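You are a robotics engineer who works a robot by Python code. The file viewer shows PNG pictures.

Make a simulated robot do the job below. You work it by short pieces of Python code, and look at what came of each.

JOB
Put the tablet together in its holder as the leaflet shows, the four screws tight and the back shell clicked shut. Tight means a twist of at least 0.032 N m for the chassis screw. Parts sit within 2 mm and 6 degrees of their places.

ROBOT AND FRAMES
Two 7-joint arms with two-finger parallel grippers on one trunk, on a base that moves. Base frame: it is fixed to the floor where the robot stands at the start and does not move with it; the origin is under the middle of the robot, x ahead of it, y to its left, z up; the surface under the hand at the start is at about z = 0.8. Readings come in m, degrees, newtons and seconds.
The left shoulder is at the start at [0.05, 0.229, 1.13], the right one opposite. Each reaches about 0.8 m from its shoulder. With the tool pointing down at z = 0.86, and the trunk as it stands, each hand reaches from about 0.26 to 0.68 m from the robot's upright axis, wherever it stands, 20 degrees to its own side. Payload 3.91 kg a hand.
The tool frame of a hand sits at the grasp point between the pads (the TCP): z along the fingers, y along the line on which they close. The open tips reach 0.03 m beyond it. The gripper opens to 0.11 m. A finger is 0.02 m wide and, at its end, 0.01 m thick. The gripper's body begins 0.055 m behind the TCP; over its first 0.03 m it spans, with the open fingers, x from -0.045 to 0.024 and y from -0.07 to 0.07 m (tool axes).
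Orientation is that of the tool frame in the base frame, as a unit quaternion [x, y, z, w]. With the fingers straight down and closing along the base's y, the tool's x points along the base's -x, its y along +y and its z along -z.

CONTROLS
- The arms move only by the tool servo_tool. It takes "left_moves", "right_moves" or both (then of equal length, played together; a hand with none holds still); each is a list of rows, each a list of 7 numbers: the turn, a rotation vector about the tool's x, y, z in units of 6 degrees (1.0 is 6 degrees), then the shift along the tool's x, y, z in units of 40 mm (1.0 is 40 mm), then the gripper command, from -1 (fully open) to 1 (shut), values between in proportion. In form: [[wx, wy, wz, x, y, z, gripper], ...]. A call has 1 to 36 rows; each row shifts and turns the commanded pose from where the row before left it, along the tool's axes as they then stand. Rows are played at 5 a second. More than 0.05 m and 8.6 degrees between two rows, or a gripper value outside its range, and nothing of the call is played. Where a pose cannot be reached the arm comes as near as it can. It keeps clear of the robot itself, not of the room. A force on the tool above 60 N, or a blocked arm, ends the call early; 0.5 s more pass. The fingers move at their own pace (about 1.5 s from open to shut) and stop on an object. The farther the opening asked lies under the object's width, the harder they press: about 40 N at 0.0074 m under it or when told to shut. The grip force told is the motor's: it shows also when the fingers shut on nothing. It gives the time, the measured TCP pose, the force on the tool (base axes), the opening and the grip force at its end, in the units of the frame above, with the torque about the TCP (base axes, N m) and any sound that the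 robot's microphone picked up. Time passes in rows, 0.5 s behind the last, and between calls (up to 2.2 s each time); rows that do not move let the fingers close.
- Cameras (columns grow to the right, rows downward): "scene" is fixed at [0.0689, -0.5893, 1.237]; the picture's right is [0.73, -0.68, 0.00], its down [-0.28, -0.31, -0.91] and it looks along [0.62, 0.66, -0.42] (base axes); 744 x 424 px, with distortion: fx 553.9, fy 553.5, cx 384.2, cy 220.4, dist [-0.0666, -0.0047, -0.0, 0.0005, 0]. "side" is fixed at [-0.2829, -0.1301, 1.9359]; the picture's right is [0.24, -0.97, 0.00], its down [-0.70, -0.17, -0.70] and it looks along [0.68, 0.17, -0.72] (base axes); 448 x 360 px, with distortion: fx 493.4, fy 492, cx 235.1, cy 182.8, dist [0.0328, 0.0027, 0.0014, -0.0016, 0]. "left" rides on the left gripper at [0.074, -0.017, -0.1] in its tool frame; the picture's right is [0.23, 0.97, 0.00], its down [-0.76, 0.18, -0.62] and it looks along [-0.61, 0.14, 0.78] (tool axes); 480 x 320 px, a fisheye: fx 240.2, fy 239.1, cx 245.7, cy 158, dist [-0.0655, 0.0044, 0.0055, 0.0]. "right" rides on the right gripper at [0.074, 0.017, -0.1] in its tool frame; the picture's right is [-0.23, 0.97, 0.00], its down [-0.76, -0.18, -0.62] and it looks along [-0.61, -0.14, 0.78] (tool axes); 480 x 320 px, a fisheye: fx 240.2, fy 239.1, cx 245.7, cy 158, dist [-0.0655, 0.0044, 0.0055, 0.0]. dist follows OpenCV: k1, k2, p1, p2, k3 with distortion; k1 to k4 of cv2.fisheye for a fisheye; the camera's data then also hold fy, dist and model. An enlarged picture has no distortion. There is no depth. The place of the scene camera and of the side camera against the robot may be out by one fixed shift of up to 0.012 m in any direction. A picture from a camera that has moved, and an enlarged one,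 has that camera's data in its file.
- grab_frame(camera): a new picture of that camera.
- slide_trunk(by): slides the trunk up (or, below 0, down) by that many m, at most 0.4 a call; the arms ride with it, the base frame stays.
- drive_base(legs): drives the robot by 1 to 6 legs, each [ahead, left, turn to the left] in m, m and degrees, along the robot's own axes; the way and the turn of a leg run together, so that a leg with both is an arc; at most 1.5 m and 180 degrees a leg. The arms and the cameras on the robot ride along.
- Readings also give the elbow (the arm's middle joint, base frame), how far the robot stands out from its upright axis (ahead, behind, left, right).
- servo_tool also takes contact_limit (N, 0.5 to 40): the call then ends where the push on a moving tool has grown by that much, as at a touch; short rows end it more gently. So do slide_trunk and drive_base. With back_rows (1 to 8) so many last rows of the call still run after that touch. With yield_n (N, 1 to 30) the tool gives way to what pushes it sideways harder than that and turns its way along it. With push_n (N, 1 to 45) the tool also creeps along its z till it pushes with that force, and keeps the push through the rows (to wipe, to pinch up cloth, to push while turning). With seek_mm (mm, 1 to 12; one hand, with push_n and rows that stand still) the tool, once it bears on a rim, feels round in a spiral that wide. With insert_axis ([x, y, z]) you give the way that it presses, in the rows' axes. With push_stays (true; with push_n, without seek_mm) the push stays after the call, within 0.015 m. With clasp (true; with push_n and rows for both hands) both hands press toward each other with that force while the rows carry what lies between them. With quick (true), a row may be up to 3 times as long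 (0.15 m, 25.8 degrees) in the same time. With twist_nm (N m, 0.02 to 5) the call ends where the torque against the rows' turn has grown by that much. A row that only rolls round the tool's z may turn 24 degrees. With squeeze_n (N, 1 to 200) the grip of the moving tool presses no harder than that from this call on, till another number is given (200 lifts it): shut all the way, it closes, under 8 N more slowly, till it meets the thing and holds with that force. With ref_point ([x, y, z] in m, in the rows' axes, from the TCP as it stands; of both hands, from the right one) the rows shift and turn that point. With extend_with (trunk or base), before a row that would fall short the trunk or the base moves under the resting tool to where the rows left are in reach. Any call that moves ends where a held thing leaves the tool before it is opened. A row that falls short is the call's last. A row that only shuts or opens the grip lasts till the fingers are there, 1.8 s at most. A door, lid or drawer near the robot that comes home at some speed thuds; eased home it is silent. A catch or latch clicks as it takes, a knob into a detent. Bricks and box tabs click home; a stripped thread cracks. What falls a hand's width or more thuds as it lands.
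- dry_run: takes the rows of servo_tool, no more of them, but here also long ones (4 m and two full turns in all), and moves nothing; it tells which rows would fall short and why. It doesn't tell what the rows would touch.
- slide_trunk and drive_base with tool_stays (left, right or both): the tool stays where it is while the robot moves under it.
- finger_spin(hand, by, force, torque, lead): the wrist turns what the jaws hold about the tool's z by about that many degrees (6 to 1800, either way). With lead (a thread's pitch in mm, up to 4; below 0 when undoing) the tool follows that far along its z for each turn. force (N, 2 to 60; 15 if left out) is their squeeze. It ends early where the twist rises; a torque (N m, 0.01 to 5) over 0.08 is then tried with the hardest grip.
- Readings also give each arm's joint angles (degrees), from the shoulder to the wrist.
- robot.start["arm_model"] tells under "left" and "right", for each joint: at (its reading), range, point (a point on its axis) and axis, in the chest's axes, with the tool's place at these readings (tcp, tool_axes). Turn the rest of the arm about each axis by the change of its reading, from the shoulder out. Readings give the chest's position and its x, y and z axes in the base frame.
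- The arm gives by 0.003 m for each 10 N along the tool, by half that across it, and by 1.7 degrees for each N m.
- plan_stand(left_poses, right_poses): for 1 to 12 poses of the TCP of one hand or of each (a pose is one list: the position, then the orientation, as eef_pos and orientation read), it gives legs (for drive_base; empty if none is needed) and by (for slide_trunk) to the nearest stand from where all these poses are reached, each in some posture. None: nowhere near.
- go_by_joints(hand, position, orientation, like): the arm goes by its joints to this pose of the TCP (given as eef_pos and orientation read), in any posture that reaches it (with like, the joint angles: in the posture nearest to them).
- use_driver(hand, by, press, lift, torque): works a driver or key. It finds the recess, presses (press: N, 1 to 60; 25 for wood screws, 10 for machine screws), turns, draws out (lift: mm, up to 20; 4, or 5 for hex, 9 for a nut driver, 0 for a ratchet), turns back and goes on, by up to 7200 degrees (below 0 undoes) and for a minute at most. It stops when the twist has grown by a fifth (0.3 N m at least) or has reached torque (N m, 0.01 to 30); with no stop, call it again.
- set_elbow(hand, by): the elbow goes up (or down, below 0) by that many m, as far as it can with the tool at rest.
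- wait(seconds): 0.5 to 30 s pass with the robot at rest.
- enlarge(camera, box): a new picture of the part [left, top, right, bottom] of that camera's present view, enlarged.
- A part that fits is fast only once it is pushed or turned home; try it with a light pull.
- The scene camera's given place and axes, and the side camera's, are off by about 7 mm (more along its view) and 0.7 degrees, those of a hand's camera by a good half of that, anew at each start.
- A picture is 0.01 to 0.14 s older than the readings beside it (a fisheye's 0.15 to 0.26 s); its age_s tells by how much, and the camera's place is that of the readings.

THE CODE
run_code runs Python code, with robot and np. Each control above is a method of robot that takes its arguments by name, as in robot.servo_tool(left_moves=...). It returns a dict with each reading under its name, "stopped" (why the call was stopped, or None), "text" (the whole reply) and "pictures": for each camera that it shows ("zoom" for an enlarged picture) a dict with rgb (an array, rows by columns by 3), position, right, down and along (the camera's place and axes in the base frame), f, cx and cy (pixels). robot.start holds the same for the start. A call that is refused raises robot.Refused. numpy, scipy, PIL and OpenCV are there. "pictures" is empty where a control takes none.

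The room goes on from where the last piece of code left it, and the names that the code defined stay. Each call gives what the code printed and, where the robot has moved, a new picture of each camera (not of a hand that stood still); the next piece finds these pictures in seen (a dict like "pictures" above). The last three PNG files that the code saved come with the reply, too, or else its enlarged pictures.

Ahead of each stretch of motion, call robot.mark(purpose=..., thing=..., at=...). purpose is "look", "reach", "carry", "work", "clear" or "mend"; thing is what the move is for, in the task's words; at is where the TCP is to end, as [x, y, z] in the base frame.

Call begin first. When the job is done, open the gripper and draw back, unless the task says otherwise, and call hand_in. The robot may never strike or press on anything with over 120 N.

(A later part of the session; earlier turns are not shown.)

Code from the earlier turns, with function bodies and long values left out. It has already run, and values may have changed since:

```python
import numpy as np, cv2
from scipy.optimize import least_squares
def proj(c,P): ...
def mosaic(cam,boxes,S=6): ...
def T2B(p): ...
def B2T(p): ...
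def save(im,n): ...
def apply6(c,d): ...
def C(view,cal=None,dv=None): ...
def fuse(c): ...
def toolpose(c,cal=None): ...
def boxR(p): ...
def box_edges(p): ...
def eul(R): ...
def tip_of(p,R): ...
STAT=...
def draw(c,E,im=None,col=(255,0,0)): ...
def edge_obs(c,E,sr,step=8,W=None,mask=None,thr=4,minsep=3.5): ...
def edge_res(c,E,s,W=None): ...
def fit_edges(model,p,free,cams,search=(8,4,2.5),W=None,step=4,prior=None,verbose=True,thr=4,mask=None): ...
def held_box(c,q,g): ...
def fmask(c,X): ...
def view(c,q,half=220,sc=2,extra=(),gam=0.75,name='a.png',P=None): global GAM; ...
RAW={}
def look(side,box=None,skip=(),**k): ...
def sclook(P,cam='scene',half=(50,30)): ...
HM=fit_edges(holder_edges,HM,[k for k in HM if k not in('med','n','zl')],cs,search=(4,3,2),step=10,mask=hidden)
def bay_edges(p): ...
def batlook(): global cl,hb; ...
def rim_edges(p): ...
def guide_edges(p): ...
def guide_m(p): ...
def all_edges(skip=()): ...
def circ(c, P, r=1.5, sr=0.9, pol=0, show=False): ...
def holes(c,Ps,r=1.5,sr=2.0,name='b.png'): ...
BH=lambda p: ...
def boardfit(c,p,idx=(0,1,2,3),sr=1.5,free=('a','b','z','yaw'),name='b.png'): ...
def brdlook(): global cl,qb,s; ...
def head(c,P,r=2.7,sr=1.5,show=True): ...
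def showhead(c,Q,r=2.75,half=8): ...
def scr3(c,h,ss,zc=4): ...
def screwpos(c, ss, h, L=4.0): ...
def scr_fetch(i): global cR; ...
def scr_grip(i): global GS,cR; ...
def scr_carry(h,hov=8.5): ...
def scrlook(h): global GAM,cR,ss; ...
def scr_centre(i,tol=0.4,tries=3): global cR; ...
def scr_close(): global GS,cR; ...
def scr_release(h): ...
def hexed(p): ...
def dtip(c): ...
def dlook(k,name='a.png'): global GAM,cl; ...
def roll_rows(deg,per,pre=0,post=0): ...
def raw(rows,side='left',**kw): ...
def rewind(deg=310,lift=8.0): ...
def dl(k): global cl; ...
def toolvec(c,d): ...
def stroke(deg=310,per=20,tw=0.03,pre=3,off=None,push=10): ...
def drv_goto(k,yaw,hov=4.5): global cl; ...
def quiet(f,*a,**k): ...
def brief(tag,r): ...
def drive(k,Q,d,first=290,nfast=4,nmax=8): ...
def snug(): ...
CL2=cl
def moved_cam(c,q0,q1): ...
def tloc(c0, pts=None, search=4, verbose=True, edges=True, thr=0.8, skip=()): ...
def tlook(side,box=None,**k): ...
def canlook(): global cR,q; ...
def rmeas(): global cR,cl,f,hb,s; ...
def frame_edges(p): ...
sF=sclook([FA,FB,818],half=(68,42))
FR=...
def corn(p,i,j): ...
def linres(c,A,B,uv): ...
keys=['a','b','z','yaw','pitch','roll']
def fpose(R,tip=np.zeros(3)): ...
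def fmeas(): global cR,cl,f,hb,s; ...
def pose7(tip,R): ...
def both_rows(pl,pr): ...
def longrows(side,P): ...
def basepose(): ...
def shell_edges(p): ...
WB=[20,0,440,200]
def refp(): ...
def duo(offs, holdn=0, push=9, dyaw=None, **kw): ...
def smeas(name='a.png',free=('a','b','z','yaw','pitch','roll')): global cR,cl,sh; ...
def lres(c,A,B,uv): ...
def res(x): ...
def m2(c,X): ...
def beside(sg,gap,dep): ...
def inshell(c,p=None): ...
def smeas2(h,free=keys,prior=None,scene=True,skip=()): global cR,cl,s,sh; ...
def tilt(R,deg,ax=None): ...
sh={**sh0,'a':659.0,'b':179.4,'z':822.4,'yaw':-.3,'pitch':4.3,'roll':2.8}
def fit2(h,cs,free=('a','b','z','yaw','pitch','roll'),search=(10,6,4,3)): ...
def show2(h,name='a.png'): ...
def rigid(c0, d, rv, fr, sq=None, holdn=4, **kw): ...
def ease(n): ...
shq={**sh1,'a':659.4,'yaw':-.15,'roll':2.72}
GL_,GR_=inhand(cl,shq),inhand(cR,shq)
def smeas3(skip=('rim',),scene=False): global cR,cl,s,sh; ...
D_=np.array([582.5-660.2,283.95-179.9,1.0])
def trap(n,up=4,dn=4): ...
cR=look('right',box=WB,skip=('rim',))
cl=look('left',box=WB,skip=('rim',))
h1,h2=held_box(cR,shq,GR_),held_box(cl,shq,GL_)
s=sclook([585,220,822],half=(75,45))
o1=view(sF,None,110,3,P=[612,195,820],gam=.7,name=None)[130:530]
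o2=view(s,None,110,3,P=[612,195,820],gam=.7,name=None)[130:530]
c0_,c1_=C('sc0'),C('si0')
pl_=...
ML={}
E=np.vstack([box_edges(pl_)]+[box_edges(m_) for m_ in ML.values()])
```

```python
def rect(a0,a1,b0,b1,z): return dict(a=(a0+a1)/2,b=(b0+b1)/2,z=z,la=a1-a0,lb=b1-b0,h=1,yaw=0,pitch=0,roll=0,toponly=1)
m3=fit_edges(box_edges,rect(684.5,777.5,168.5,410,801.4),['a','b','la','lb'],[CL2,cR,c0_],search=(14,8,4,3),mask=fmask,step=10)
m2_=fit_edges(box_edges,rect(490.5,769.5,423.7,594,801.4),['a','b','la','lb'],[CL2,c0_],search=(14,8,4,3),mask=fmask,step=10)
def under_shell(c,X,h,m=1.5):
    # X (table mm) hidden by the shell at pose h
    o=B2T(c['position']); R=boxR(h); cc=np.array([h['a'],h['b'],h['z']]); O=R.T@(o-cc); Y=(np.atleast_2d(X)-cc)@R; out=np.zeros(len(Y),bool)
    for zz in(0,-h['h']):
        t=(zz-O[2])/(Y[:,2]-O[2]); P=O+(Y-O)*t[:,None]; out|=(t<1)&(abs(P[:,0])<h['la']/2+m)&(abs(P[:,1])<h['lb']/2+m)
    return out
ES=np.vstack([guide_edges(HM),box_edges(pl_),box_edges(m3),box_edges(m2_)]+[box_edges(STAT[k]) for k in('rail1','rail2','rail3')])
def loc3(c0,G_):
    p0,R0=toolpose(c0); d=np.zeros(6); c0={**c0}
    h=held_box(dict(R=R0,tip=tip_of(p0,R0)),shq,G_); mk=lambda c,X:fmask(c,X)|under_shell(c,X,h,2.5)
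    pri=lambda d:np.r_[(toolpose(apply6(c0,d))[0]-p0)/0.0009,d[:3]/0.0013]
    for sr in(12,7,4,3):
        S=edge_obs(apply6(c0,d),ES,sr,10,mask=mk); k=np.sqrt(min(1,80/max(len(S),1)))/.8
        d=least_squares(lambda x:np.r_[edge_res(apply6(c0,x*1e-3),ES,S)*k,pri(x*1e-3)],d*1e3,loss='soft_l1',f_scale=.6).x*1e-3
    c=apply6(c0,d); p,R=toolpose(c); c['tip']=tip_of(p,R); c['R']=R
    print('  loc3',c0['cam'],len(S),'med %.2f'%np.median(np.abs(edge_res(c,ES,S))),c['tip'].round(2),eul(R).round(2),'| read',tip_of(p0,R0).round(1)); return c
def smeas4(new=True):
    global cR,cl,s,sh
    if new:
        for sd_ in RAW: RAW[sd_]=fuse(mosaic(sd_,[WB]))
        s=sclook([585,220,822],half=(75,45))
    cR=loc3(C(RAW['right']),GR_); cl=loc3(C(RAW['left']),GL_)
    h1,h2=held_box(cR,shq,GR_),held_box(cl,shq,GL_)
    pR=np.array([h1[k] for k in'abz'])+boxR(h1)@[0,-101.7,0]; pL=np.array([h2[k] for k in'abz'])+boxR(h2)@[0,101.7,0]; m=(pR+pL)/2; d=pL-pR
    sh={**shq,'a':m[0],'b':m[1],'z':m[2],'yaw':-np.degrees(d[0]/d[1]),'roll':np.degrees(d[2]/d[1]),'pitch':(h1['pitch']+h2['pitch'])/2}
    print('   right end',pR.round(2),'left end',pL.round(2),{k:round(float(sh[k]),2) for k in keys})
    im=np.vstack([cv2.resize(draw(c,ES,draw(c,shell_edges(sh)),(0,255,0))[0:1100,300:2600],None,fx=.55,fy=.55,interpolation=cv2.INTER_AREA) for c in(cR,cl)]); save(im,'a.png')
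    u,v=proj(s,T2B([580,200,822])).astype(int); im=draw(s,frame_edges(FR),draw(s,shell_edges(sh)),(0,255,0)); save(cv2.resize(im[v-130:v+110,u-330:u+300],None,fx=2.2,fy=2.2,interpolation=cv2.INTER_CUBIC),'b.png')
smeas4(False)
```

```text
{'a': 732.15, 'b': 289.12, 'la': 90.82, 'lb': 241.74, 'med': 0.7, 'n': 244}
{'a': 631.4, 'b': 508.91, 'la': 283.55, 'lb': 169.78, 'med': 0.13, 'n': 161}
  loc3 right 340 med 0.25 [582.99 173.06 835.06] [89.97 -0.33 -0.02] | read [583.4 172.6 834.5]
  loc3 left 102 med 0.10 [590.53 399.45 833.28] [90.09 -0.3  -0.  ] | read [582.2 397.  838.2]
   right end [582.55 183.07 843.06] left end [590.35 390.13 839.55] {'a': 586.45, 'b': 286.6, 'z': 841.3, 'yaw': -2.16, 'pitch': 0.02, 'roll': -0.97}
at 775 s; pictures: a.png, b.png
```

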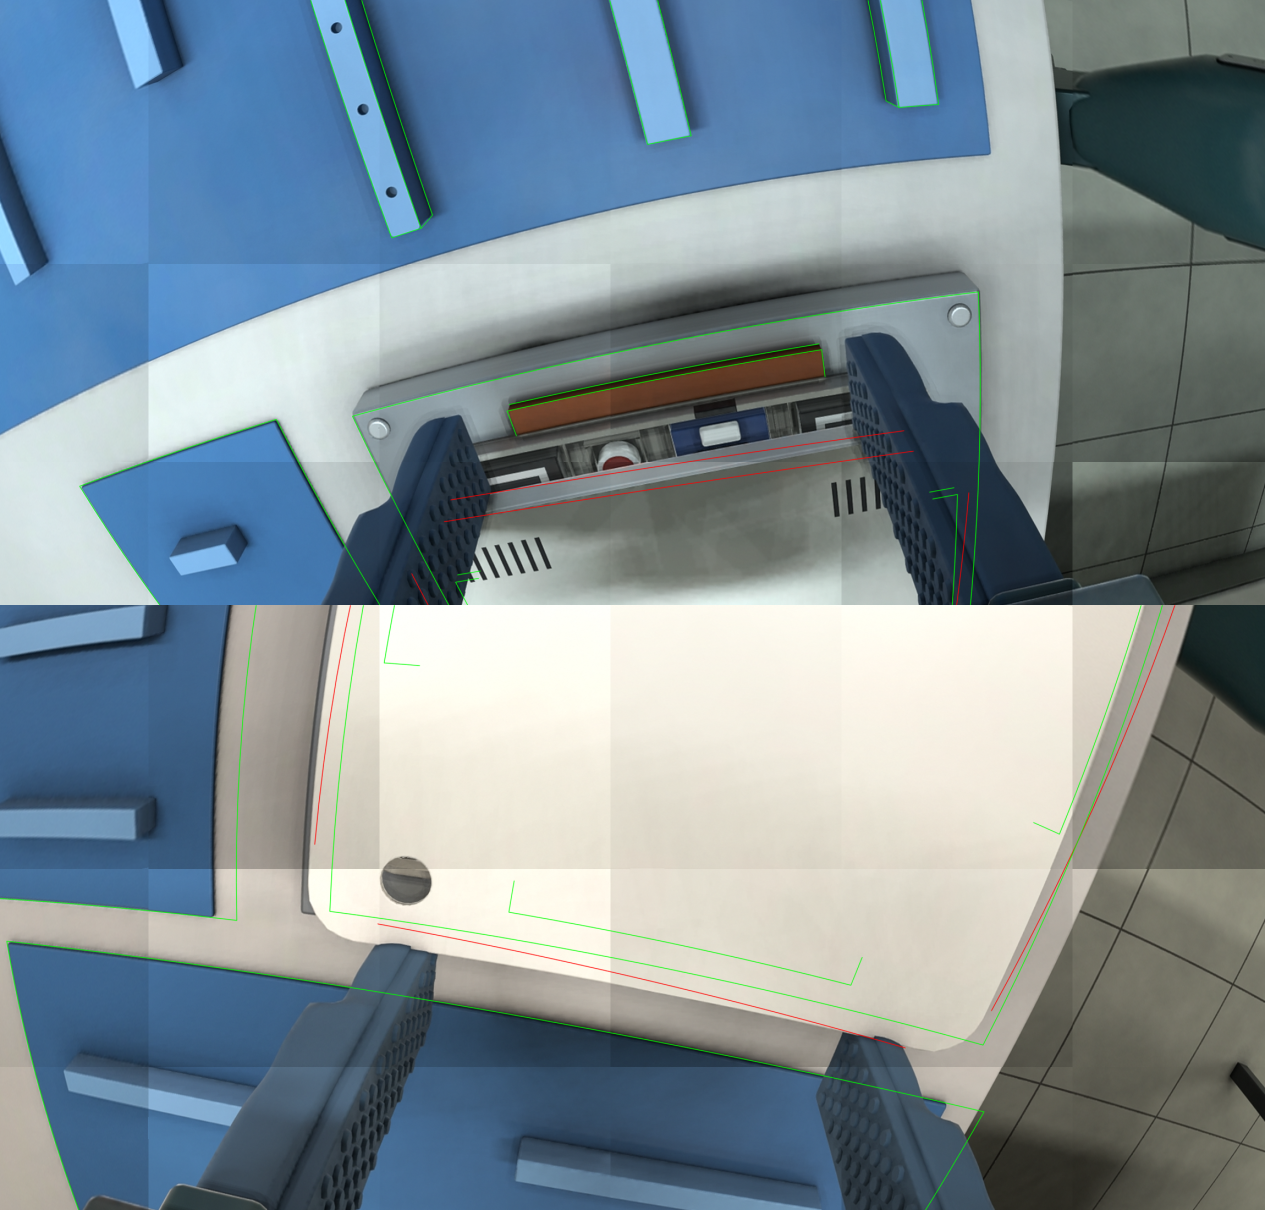

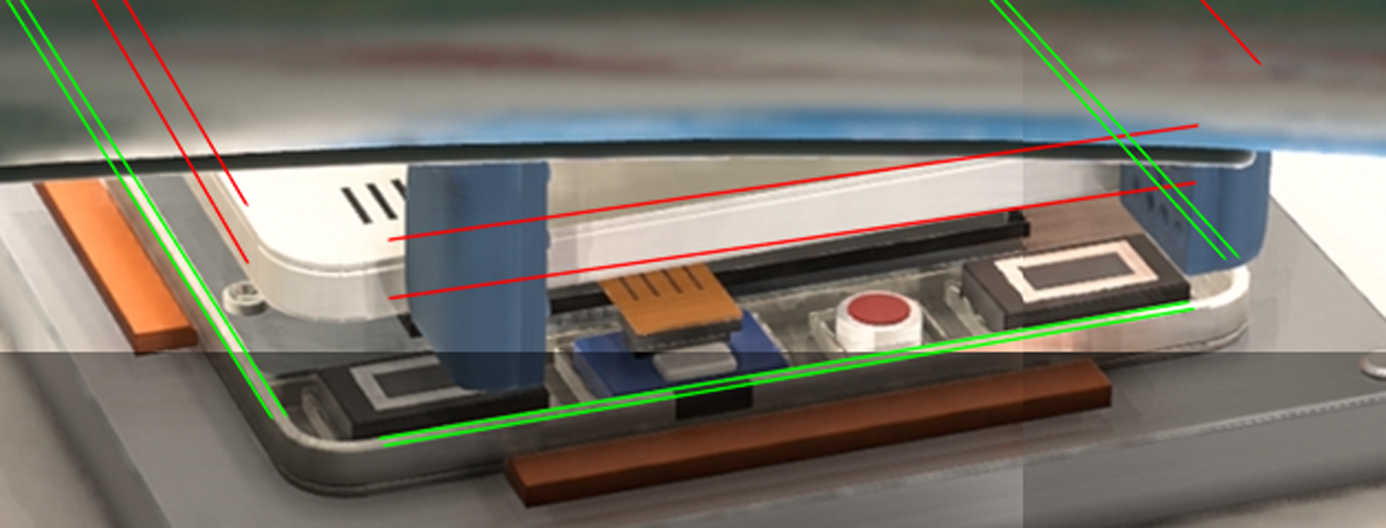

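```python
def pick(p,sides):
    E=box_edges(p); return np.array([e_ for e_ in E if any(np.allclose(e_[2],n_,atol=.02) for n_ in sides)])
ES=np.vstack([guide_edges(HM),box_edges(pl_),pick(m3,[(-1,0,0),(0,1,0),(0,-1,0)]),pick(m2_,[(0,-1,0)])]+[box_edges(STAT[k]) for k in('rail1','rail2','rail3')])
def loc3(c0,G_):
    p0,R0=toolpose(c0); d=np.zeros(6); c0={**c0}
    h=held_box(dict(R=R0,tip=tip_of(p0,R0)),shq,G_); mk=lambda c,X:fmask(c,X)|under_shell(c,X,h,.8)
    pri=lambda d:np.r_[(toolpose(apply6(c0,d))[0]-p0)/0.0008,d[:3]/0.0013]
    for sr in(7,5,4,3):
        S=edge_obs(apply6(c0,d),ES,sr,10,mask=mk); k=np.sqrt(min(1,60/max(len(S),1)))/.8
        for it in range(4):
            r_=edge_res(apply6(c0,d),ES,S); w=k/np.sqrt(1+(r_/(.7 if sr<5 else 2))**2)
            d=least_squares(lambda x:np.r_[edge_res(apply6(c0,x*1e-3),ES,S)*w,pri(x*1e-3)],d*1e3).x*1e-3
    c=apply6(c0,d); p,R=toolpose(c); c['tip']=tip_of(p,R); c['R']=R
    print('  loc3',c0['cam'],len(S),'med %.2f'%np.median(np.abs(edge_res(c,ES,S))),c['tip'].round(2),eul(R).round(2),'| read',tip_of(p0,R0).round(1)); return c
smeas4(False)
def smask(c,X):
    uv=proj(c,T2B(X)); return (uv[...,1]<proj(c,T2B([580,200,822]))[1]-50)|fing(c,X) if c['cam']=='scene' else fmask(c,X)
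def fing(c,X):
    X=np.atleast_2d(X); u_=proj(c,T2B(X))[:,0]; out=np.zeros(len(X),bool)
    for sg in(1,-1):
        P=np.array([cR['tip']+[sg*(37+i),j,z_] for i in(0,13) for j in(-11,11) for z_ in(0,20)]); uu=proj(c,T2B(P))[:,0]; out|=(u_>uu.min())&(u_<uu.max())
    return out
FR2=fit_edges(frame_edges,FR,['a','b'],[s],search=(4,3,2),mask=lambda c,X:smask(c,X)|under_shell(c,X,sh),step=5)
fs=fit_edges(shell_edges,sh,['a','b','z'],[s,cR],search=(6,4,3),mask=smask,step=5,prior=dict(a=.5,b=.5,z=.3))
```

```text
loc3 right 324 med 0.27 [583.07 173.08 834.96] [90.   -0.37  0.06] | read [583.4 172.6 834.5]
  loc3 left 84 med 0.38 [582.14 397.93 835.73] [90.16 -0.27  0.02] | read [582.2 397.  838.2]
   right end [582.63 183.09 842.97] left end [581.97 388.62 842.01] {'a': 582.3, 'b': 285.85, 'z': 842.49, 'yaw': 0.18, 'pitch': 0.07, 'roll': -0.27}
{'a': 582.74, 'b': 284.15, 'med': 0.18, 'n': 133}
{'a': 581.68, 'b': 284.51, 'z': 843.09, 'med': 0.38, 'n': 196}
at 775 s; pictures: a.png, b.png
```

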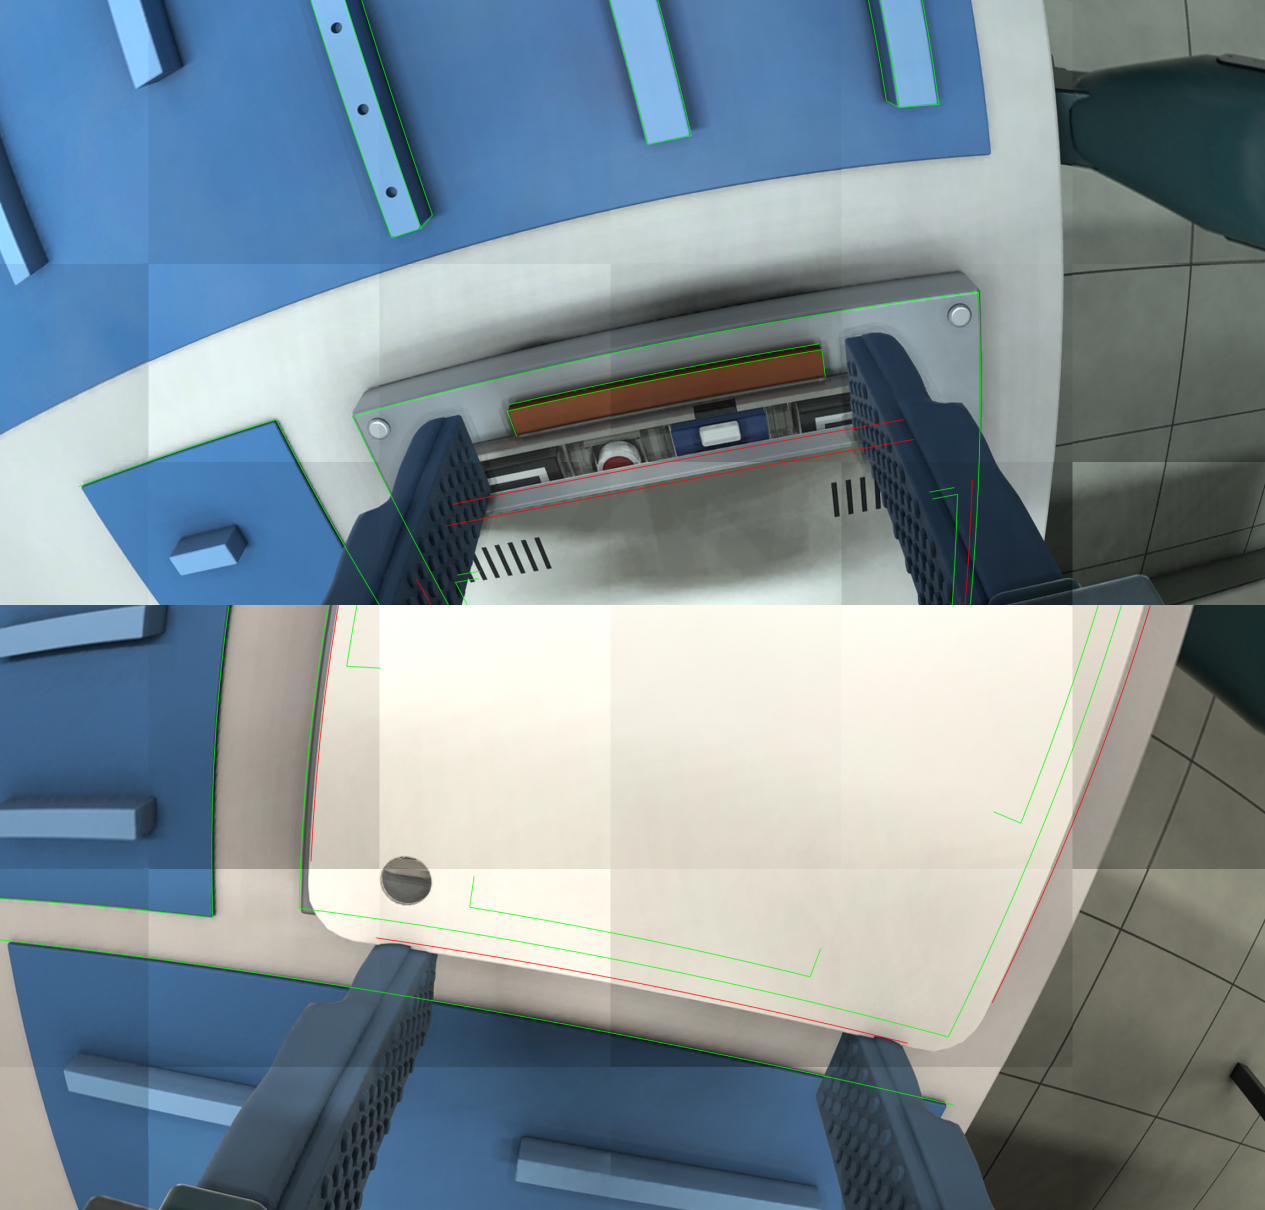

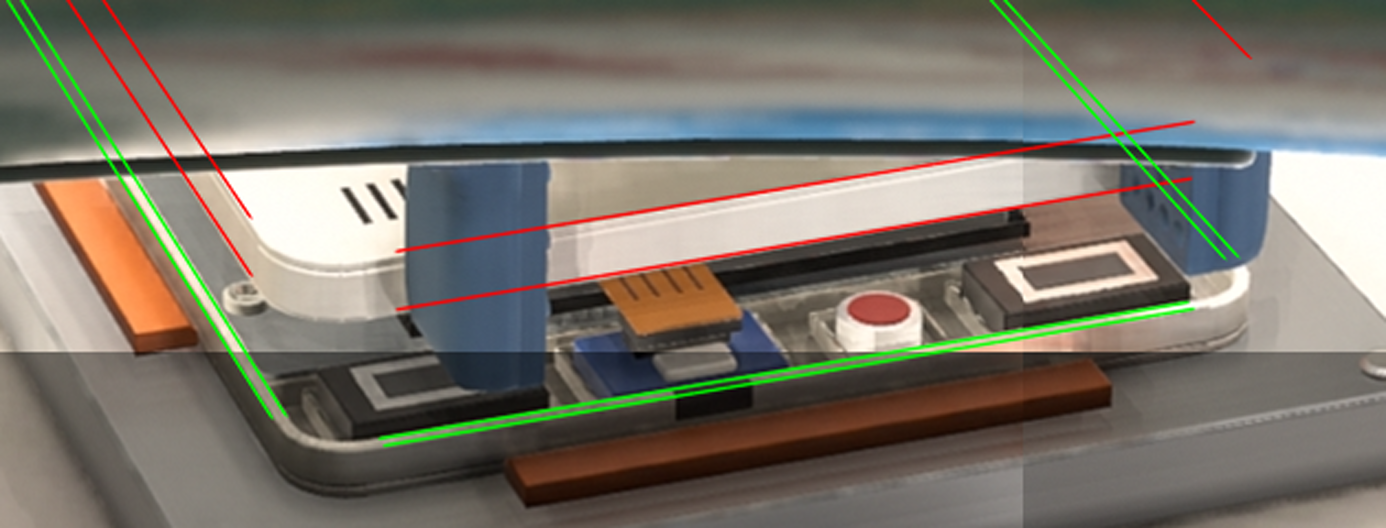

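```python
ES=np.vstack([guide_edges(HM),box_edges(pl_),pick(m3,[(-1,0,0),(0,1,0),(0,-1,0)])]+[box_edges(STAT[k]) for k in('rail1','rail2','rail3')])
r=rigid([582.3,284.6,843],[.4,-.5,-13.8],[0,0,-.15],ease(9),holdn=5)
def smeas5():
    global sh,fs,FR2
    smeas4()
    FR2=fit_edges(frame_edges,FR2,['a','b'],[s],search=(4,3,2),mask=lambda c,X:smask(c,X)|under_shell(c,X,sh),step=5,prior=dict(a=.1,b=.1))
    h={**sh,'b':held_box(cR,shq,GR_)['b']}
    fs=fit_edges(shell_edges,h,['a','b','z'],[s,cR],search=(6,4,3),mask=smask,step=5,prior=dict(a=.5,b=.5,z=.3))
    u,v=proj(s,T2B([580,200,822])).astype(int); im=draw(s,frame_edges(FR2),draw(s,shell_edges(fs)),(0,255,0)); save(np.vstack([cv2.resize(i_[v-100:v+110,u-330:u+300],None,fx=2.2,fy=2.2,interpolation=cv2.INTER_CUBIC) for i_ in(im,s['rgb'])]),'b.png')
smeas5()
```

```text
t 777.7 rows 14 stopped: None ["left joints allow a turn about the tool's z of: [120.0, -220.0]", "right joints allow a turn about the tool's z of: [190.0, -170.0]"]
  left tip [582.8 395.5 824.7] cmd [581.7 386.5 824.2] ypr [89.7 -0.3  0.1] F [ 0.3 19.5 -0.4] M [ 0.49 -0.05 -0.12] w 75.7 grip 0.0 q [  63   75  -76  117 -101   83  -48]
  right tip [582.4 171.4 820.6] cmd [580.1 177.4 823.9] ypr [89.9 -0.2  0.1] F [ -0.8 -18.9  -0.3] M [-0.48  0.07  0.1 ] w 75.3 grip 0.8 q [ 74  -5 -88  83  73 -91  -3]
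   mean F [ 0.1 19.8 -0.4] [  0.1 -20.1  -0.1]
  loc3 right 333 med 0.23 [582.79 172.07 820.9 ] [89.73 -0.34 -0.01] | read [582.9 171.4 821.1]
  loc3 left 106 med 0.72 [582.95 394.71 824.88] [90.01 -0.28 -0.09] | read [583.3 395.7 824.3]
   right end [582.39 182.08 828.9 ] left end [582.74 385.4  831.16] {'a': 582.57, 'b': 283.74, 'z': 830.03, 'yaw': -0.1, 'pitch': -0.03, 'roll': 0.63}
{'a': 582.74, 'b': 284.16, 'med': 0.38, 'n': 96}
{'a': 581.62, 'b': 283.05, 'z': 831.2, 'med': 0.5, 'n': 228}
at 778 s; pictures: scene, right, left, side, a.png, b.png
```

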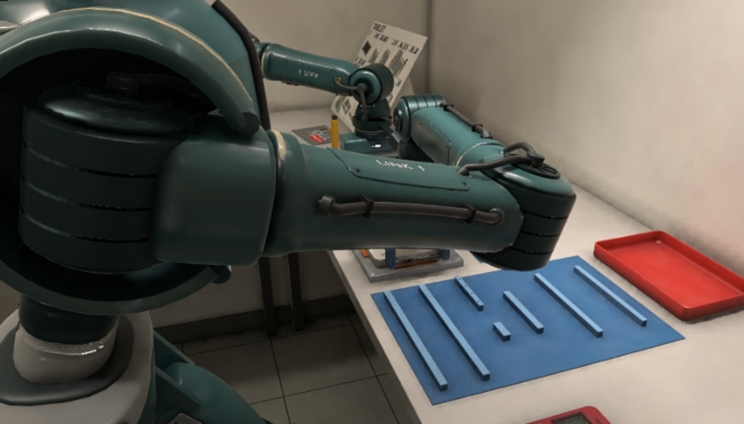

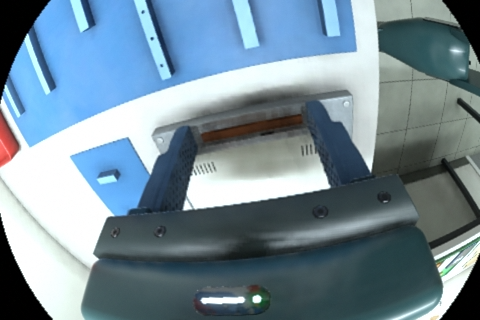

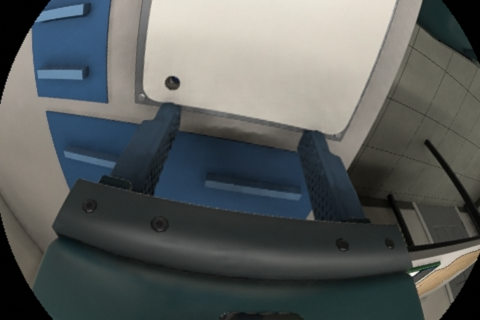

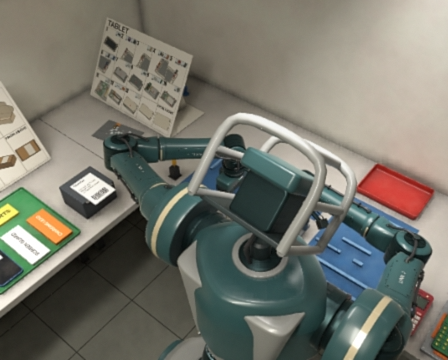

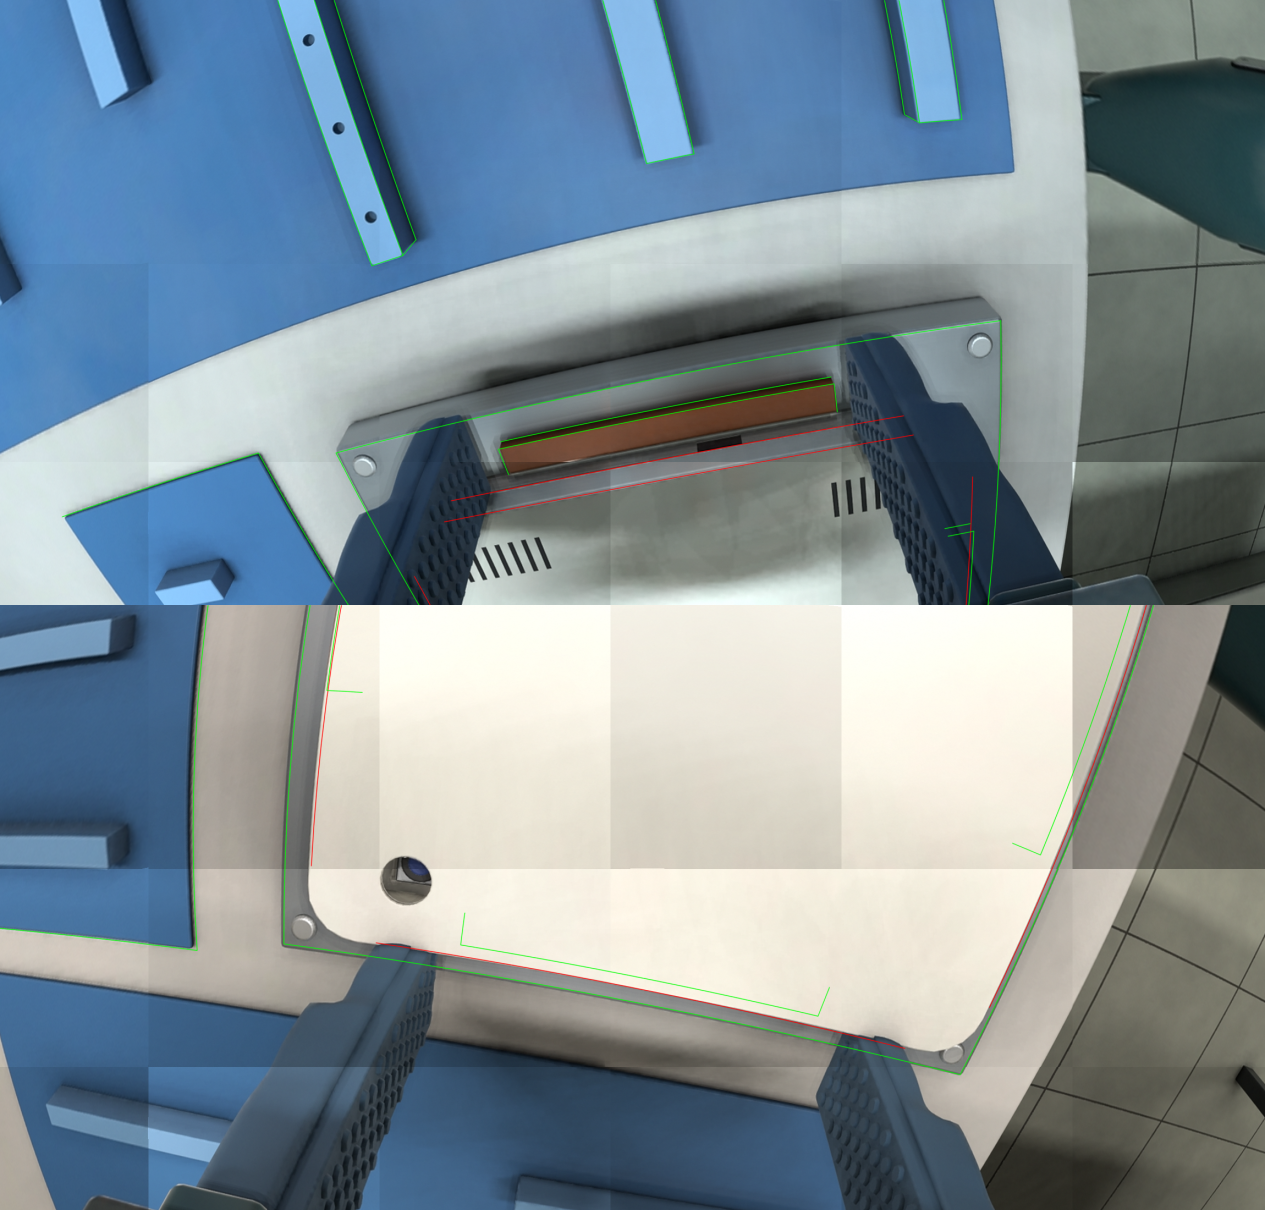

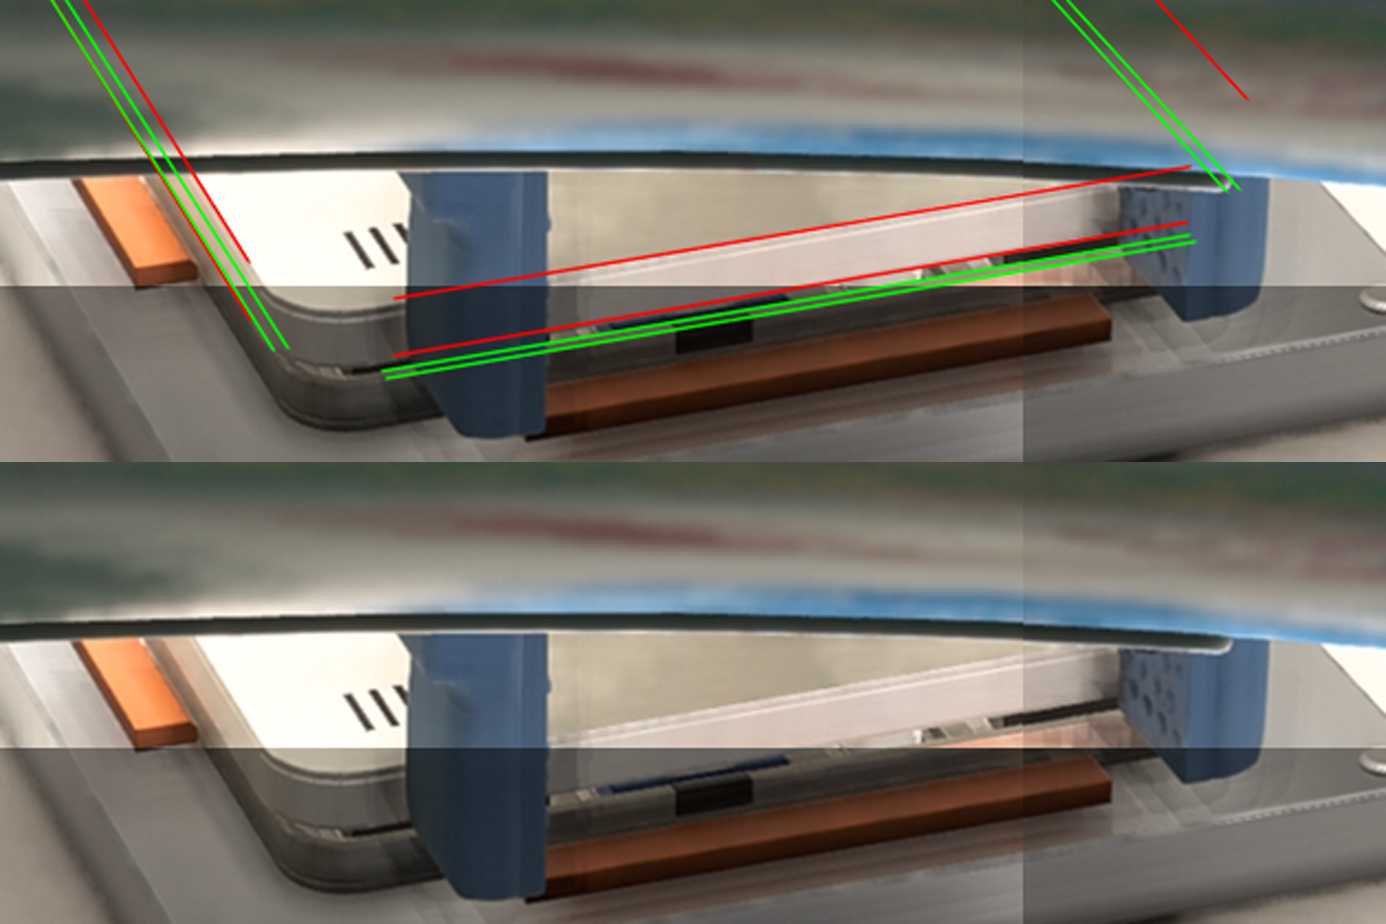

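```python
r=rigid([582.6,283.7,830],[.15,.35,-5.0],[-.5,0,.05],ease(8),holdn=5,contact_limit=6)
smeas5()
```

```text
t 780.5 rows 13 stopped: None ["left joints allow a turn about the tool's z of: [120.0, -220.0]", "right joints allow a turn about the tool's z of: [190.0, -170.0]"]
  left tip [583.6 395.6 818.5] cmd [581.7 386.8 818.3] ypr [89.9  0.3  0. ] F [ 1.4 20.3  0.5] M [ 0.52 -0.04  0.07] w 75.7 grip 0.0 q [  63   75  -76  117 -102   82  -48]
  right tip [583.8 172.3 815.5] cmd [580.3 177.7 819.8] ypr [89.9  0.3  0. ] F [ -1.4 -20.2   0.6] M [-0.47  0.03  0.28] w 75.3 grip 1.1 q [ 73  -6 -88  82  73 -91  -3]
   mean F [ 1.  20.6  0.1] [ -1.4 -20.3  -0.2]
  loc3 right 222 med 0.28 [583.24 172.22 816.31] [89.8   0.35  0.03] | read [583.1 172.  815.9]
  loc3 left 134 med 0.43 [582.56 395.03 818.93] [89.98  0.16 -0.1 ] | read [583.6 395.5 817.7]
   right end [582.84 182.32 824.19] left end [582.34 385.77 825.28] {'a': 582.59, 'b': 284.04, 'z': 824.74, 'yaw': 0.14, 'pitch': -0.01, 'roll': 0.31}
{'a': 583.15, 'b': 283.59, 'med': 0.44, 'n': 50}
{'a': 581.53, 'b': 282.86, 'z': 826.48, 'med': 0.45, 'n': 239}
at 781 s; pictures: scene, right, left, side, a.png, b.png
```

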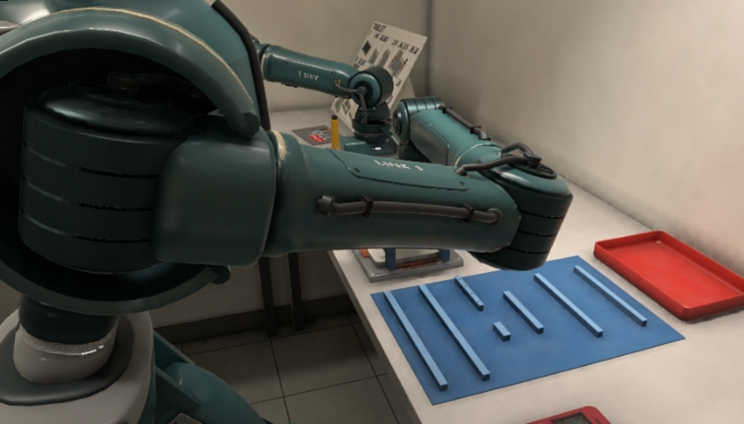

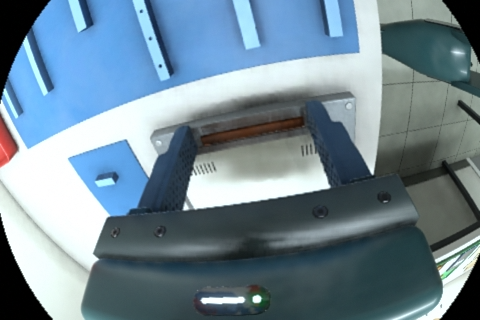

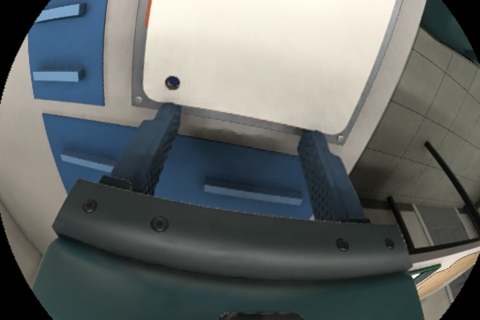

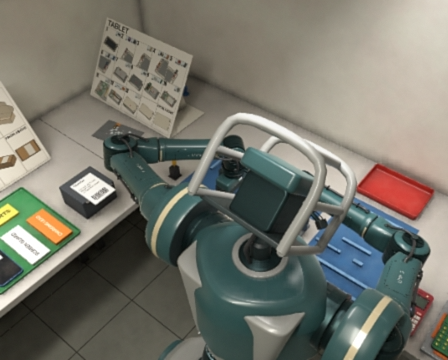

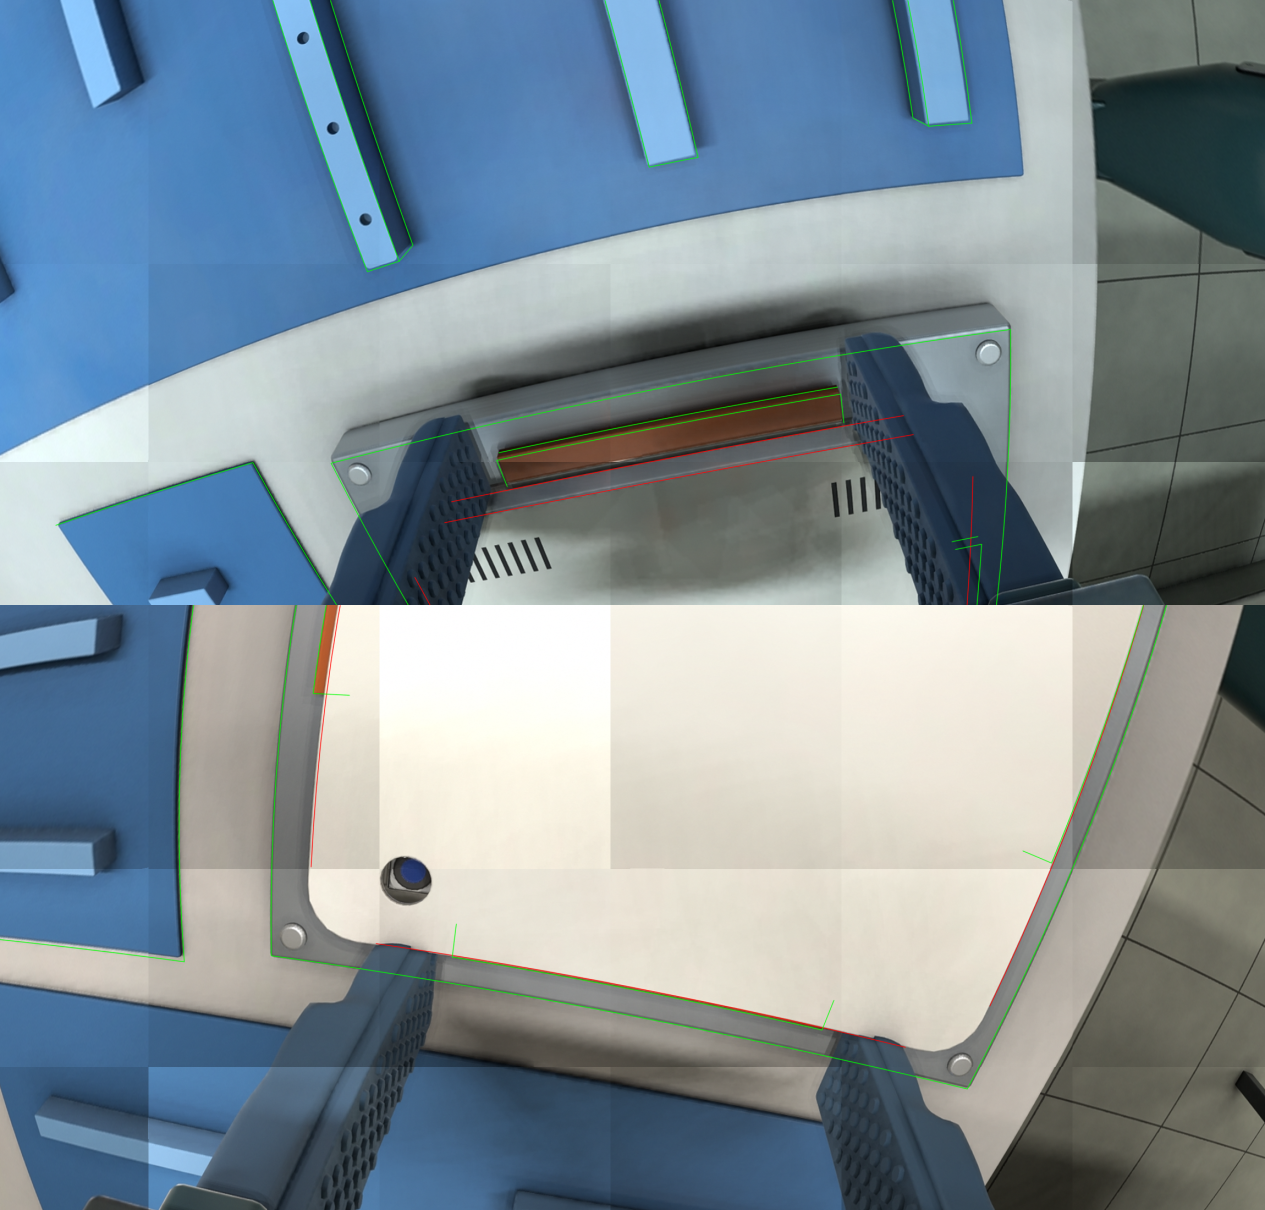

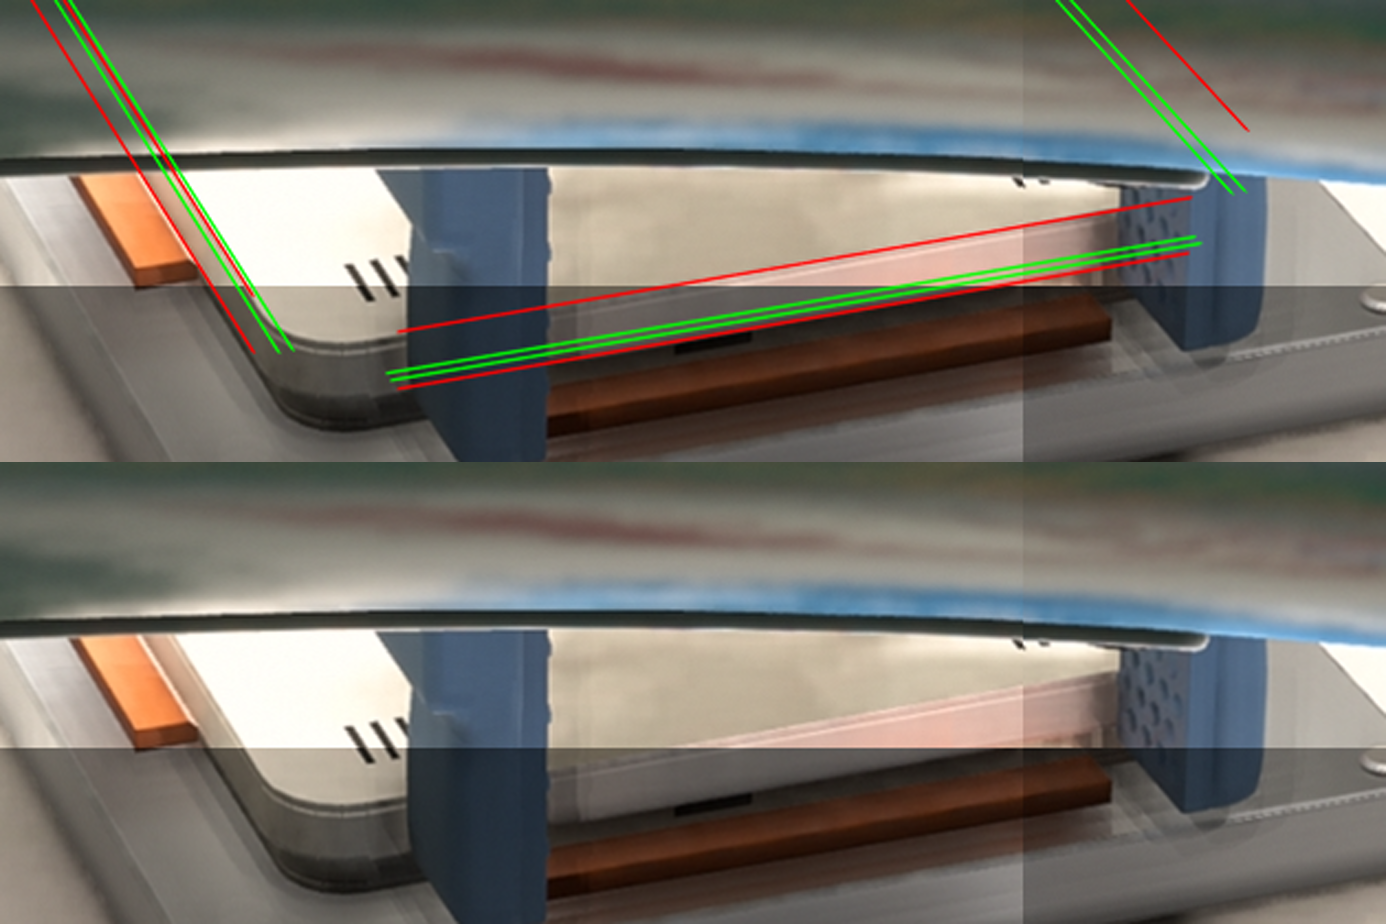

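```python
r=rigid([582.6,284,825],[0,0,-2.8],[-.2,0,0],ease(5),holdn=4,contact_limit=6)
smeas5()
```

```text
t 782.5 rows 9 stopped: None ["left joints allow a turn about the tool's z of: [120.0, -220.0]", "right joints allow a turn about the tool's z of: [190.0, -170.0]", 'heard: snap']
  left tip [583.4 395.2 816.2] cmd [581.7 386.8 815.1] ypr [89.9  0.5  0.2] F [ 1.9 19.   4.2] M [0.45 0.31 0.01] w 75.7 grip 0.3 q [  62   75  -76  116 -101   81  -49]
  right tip [582.6 173.1 815.2] cmd [580.3 177.6 817.4] ypr [89.7  0.2  0.4] F [ -0.5 -18.6   2.3] M [-0.42  0.18  0.25] w 75.3 grip 0.1 q [ 73  -6 -88  82  73 -91  -3]
   mean F [ 2.5 19.6  3.9] [  0.4 -18.9   2.4]
  loc3 right 332 med 0.28 [582.86 172.75 815.04] [89.77  0.1   0.33] | read [582.2 172.5 815.3]
  loc3 left 178 med 0.23 [582.79 395.27 816.54] [89.84  0.66  0.16] | read [583.5 395.5 815.9]
   right end [582.5  182.82 822.96] left end [582.58 386.06 822.97] {'a': 582.54, 'b': 284.44, 'z': 822.96, 'yaw': -0.02, 'pitch': 0.27, 'roll': 0.0}
{'a': 583.15, 'b': 283.41, 'med': 0.25, 'n': 52}
{'a': 581.4, 'b': 282.73, 'z': 824.87, 'med': 0.42, 'n': 233}
at 783 s; pictures: scene, side, a.png, b.png
```

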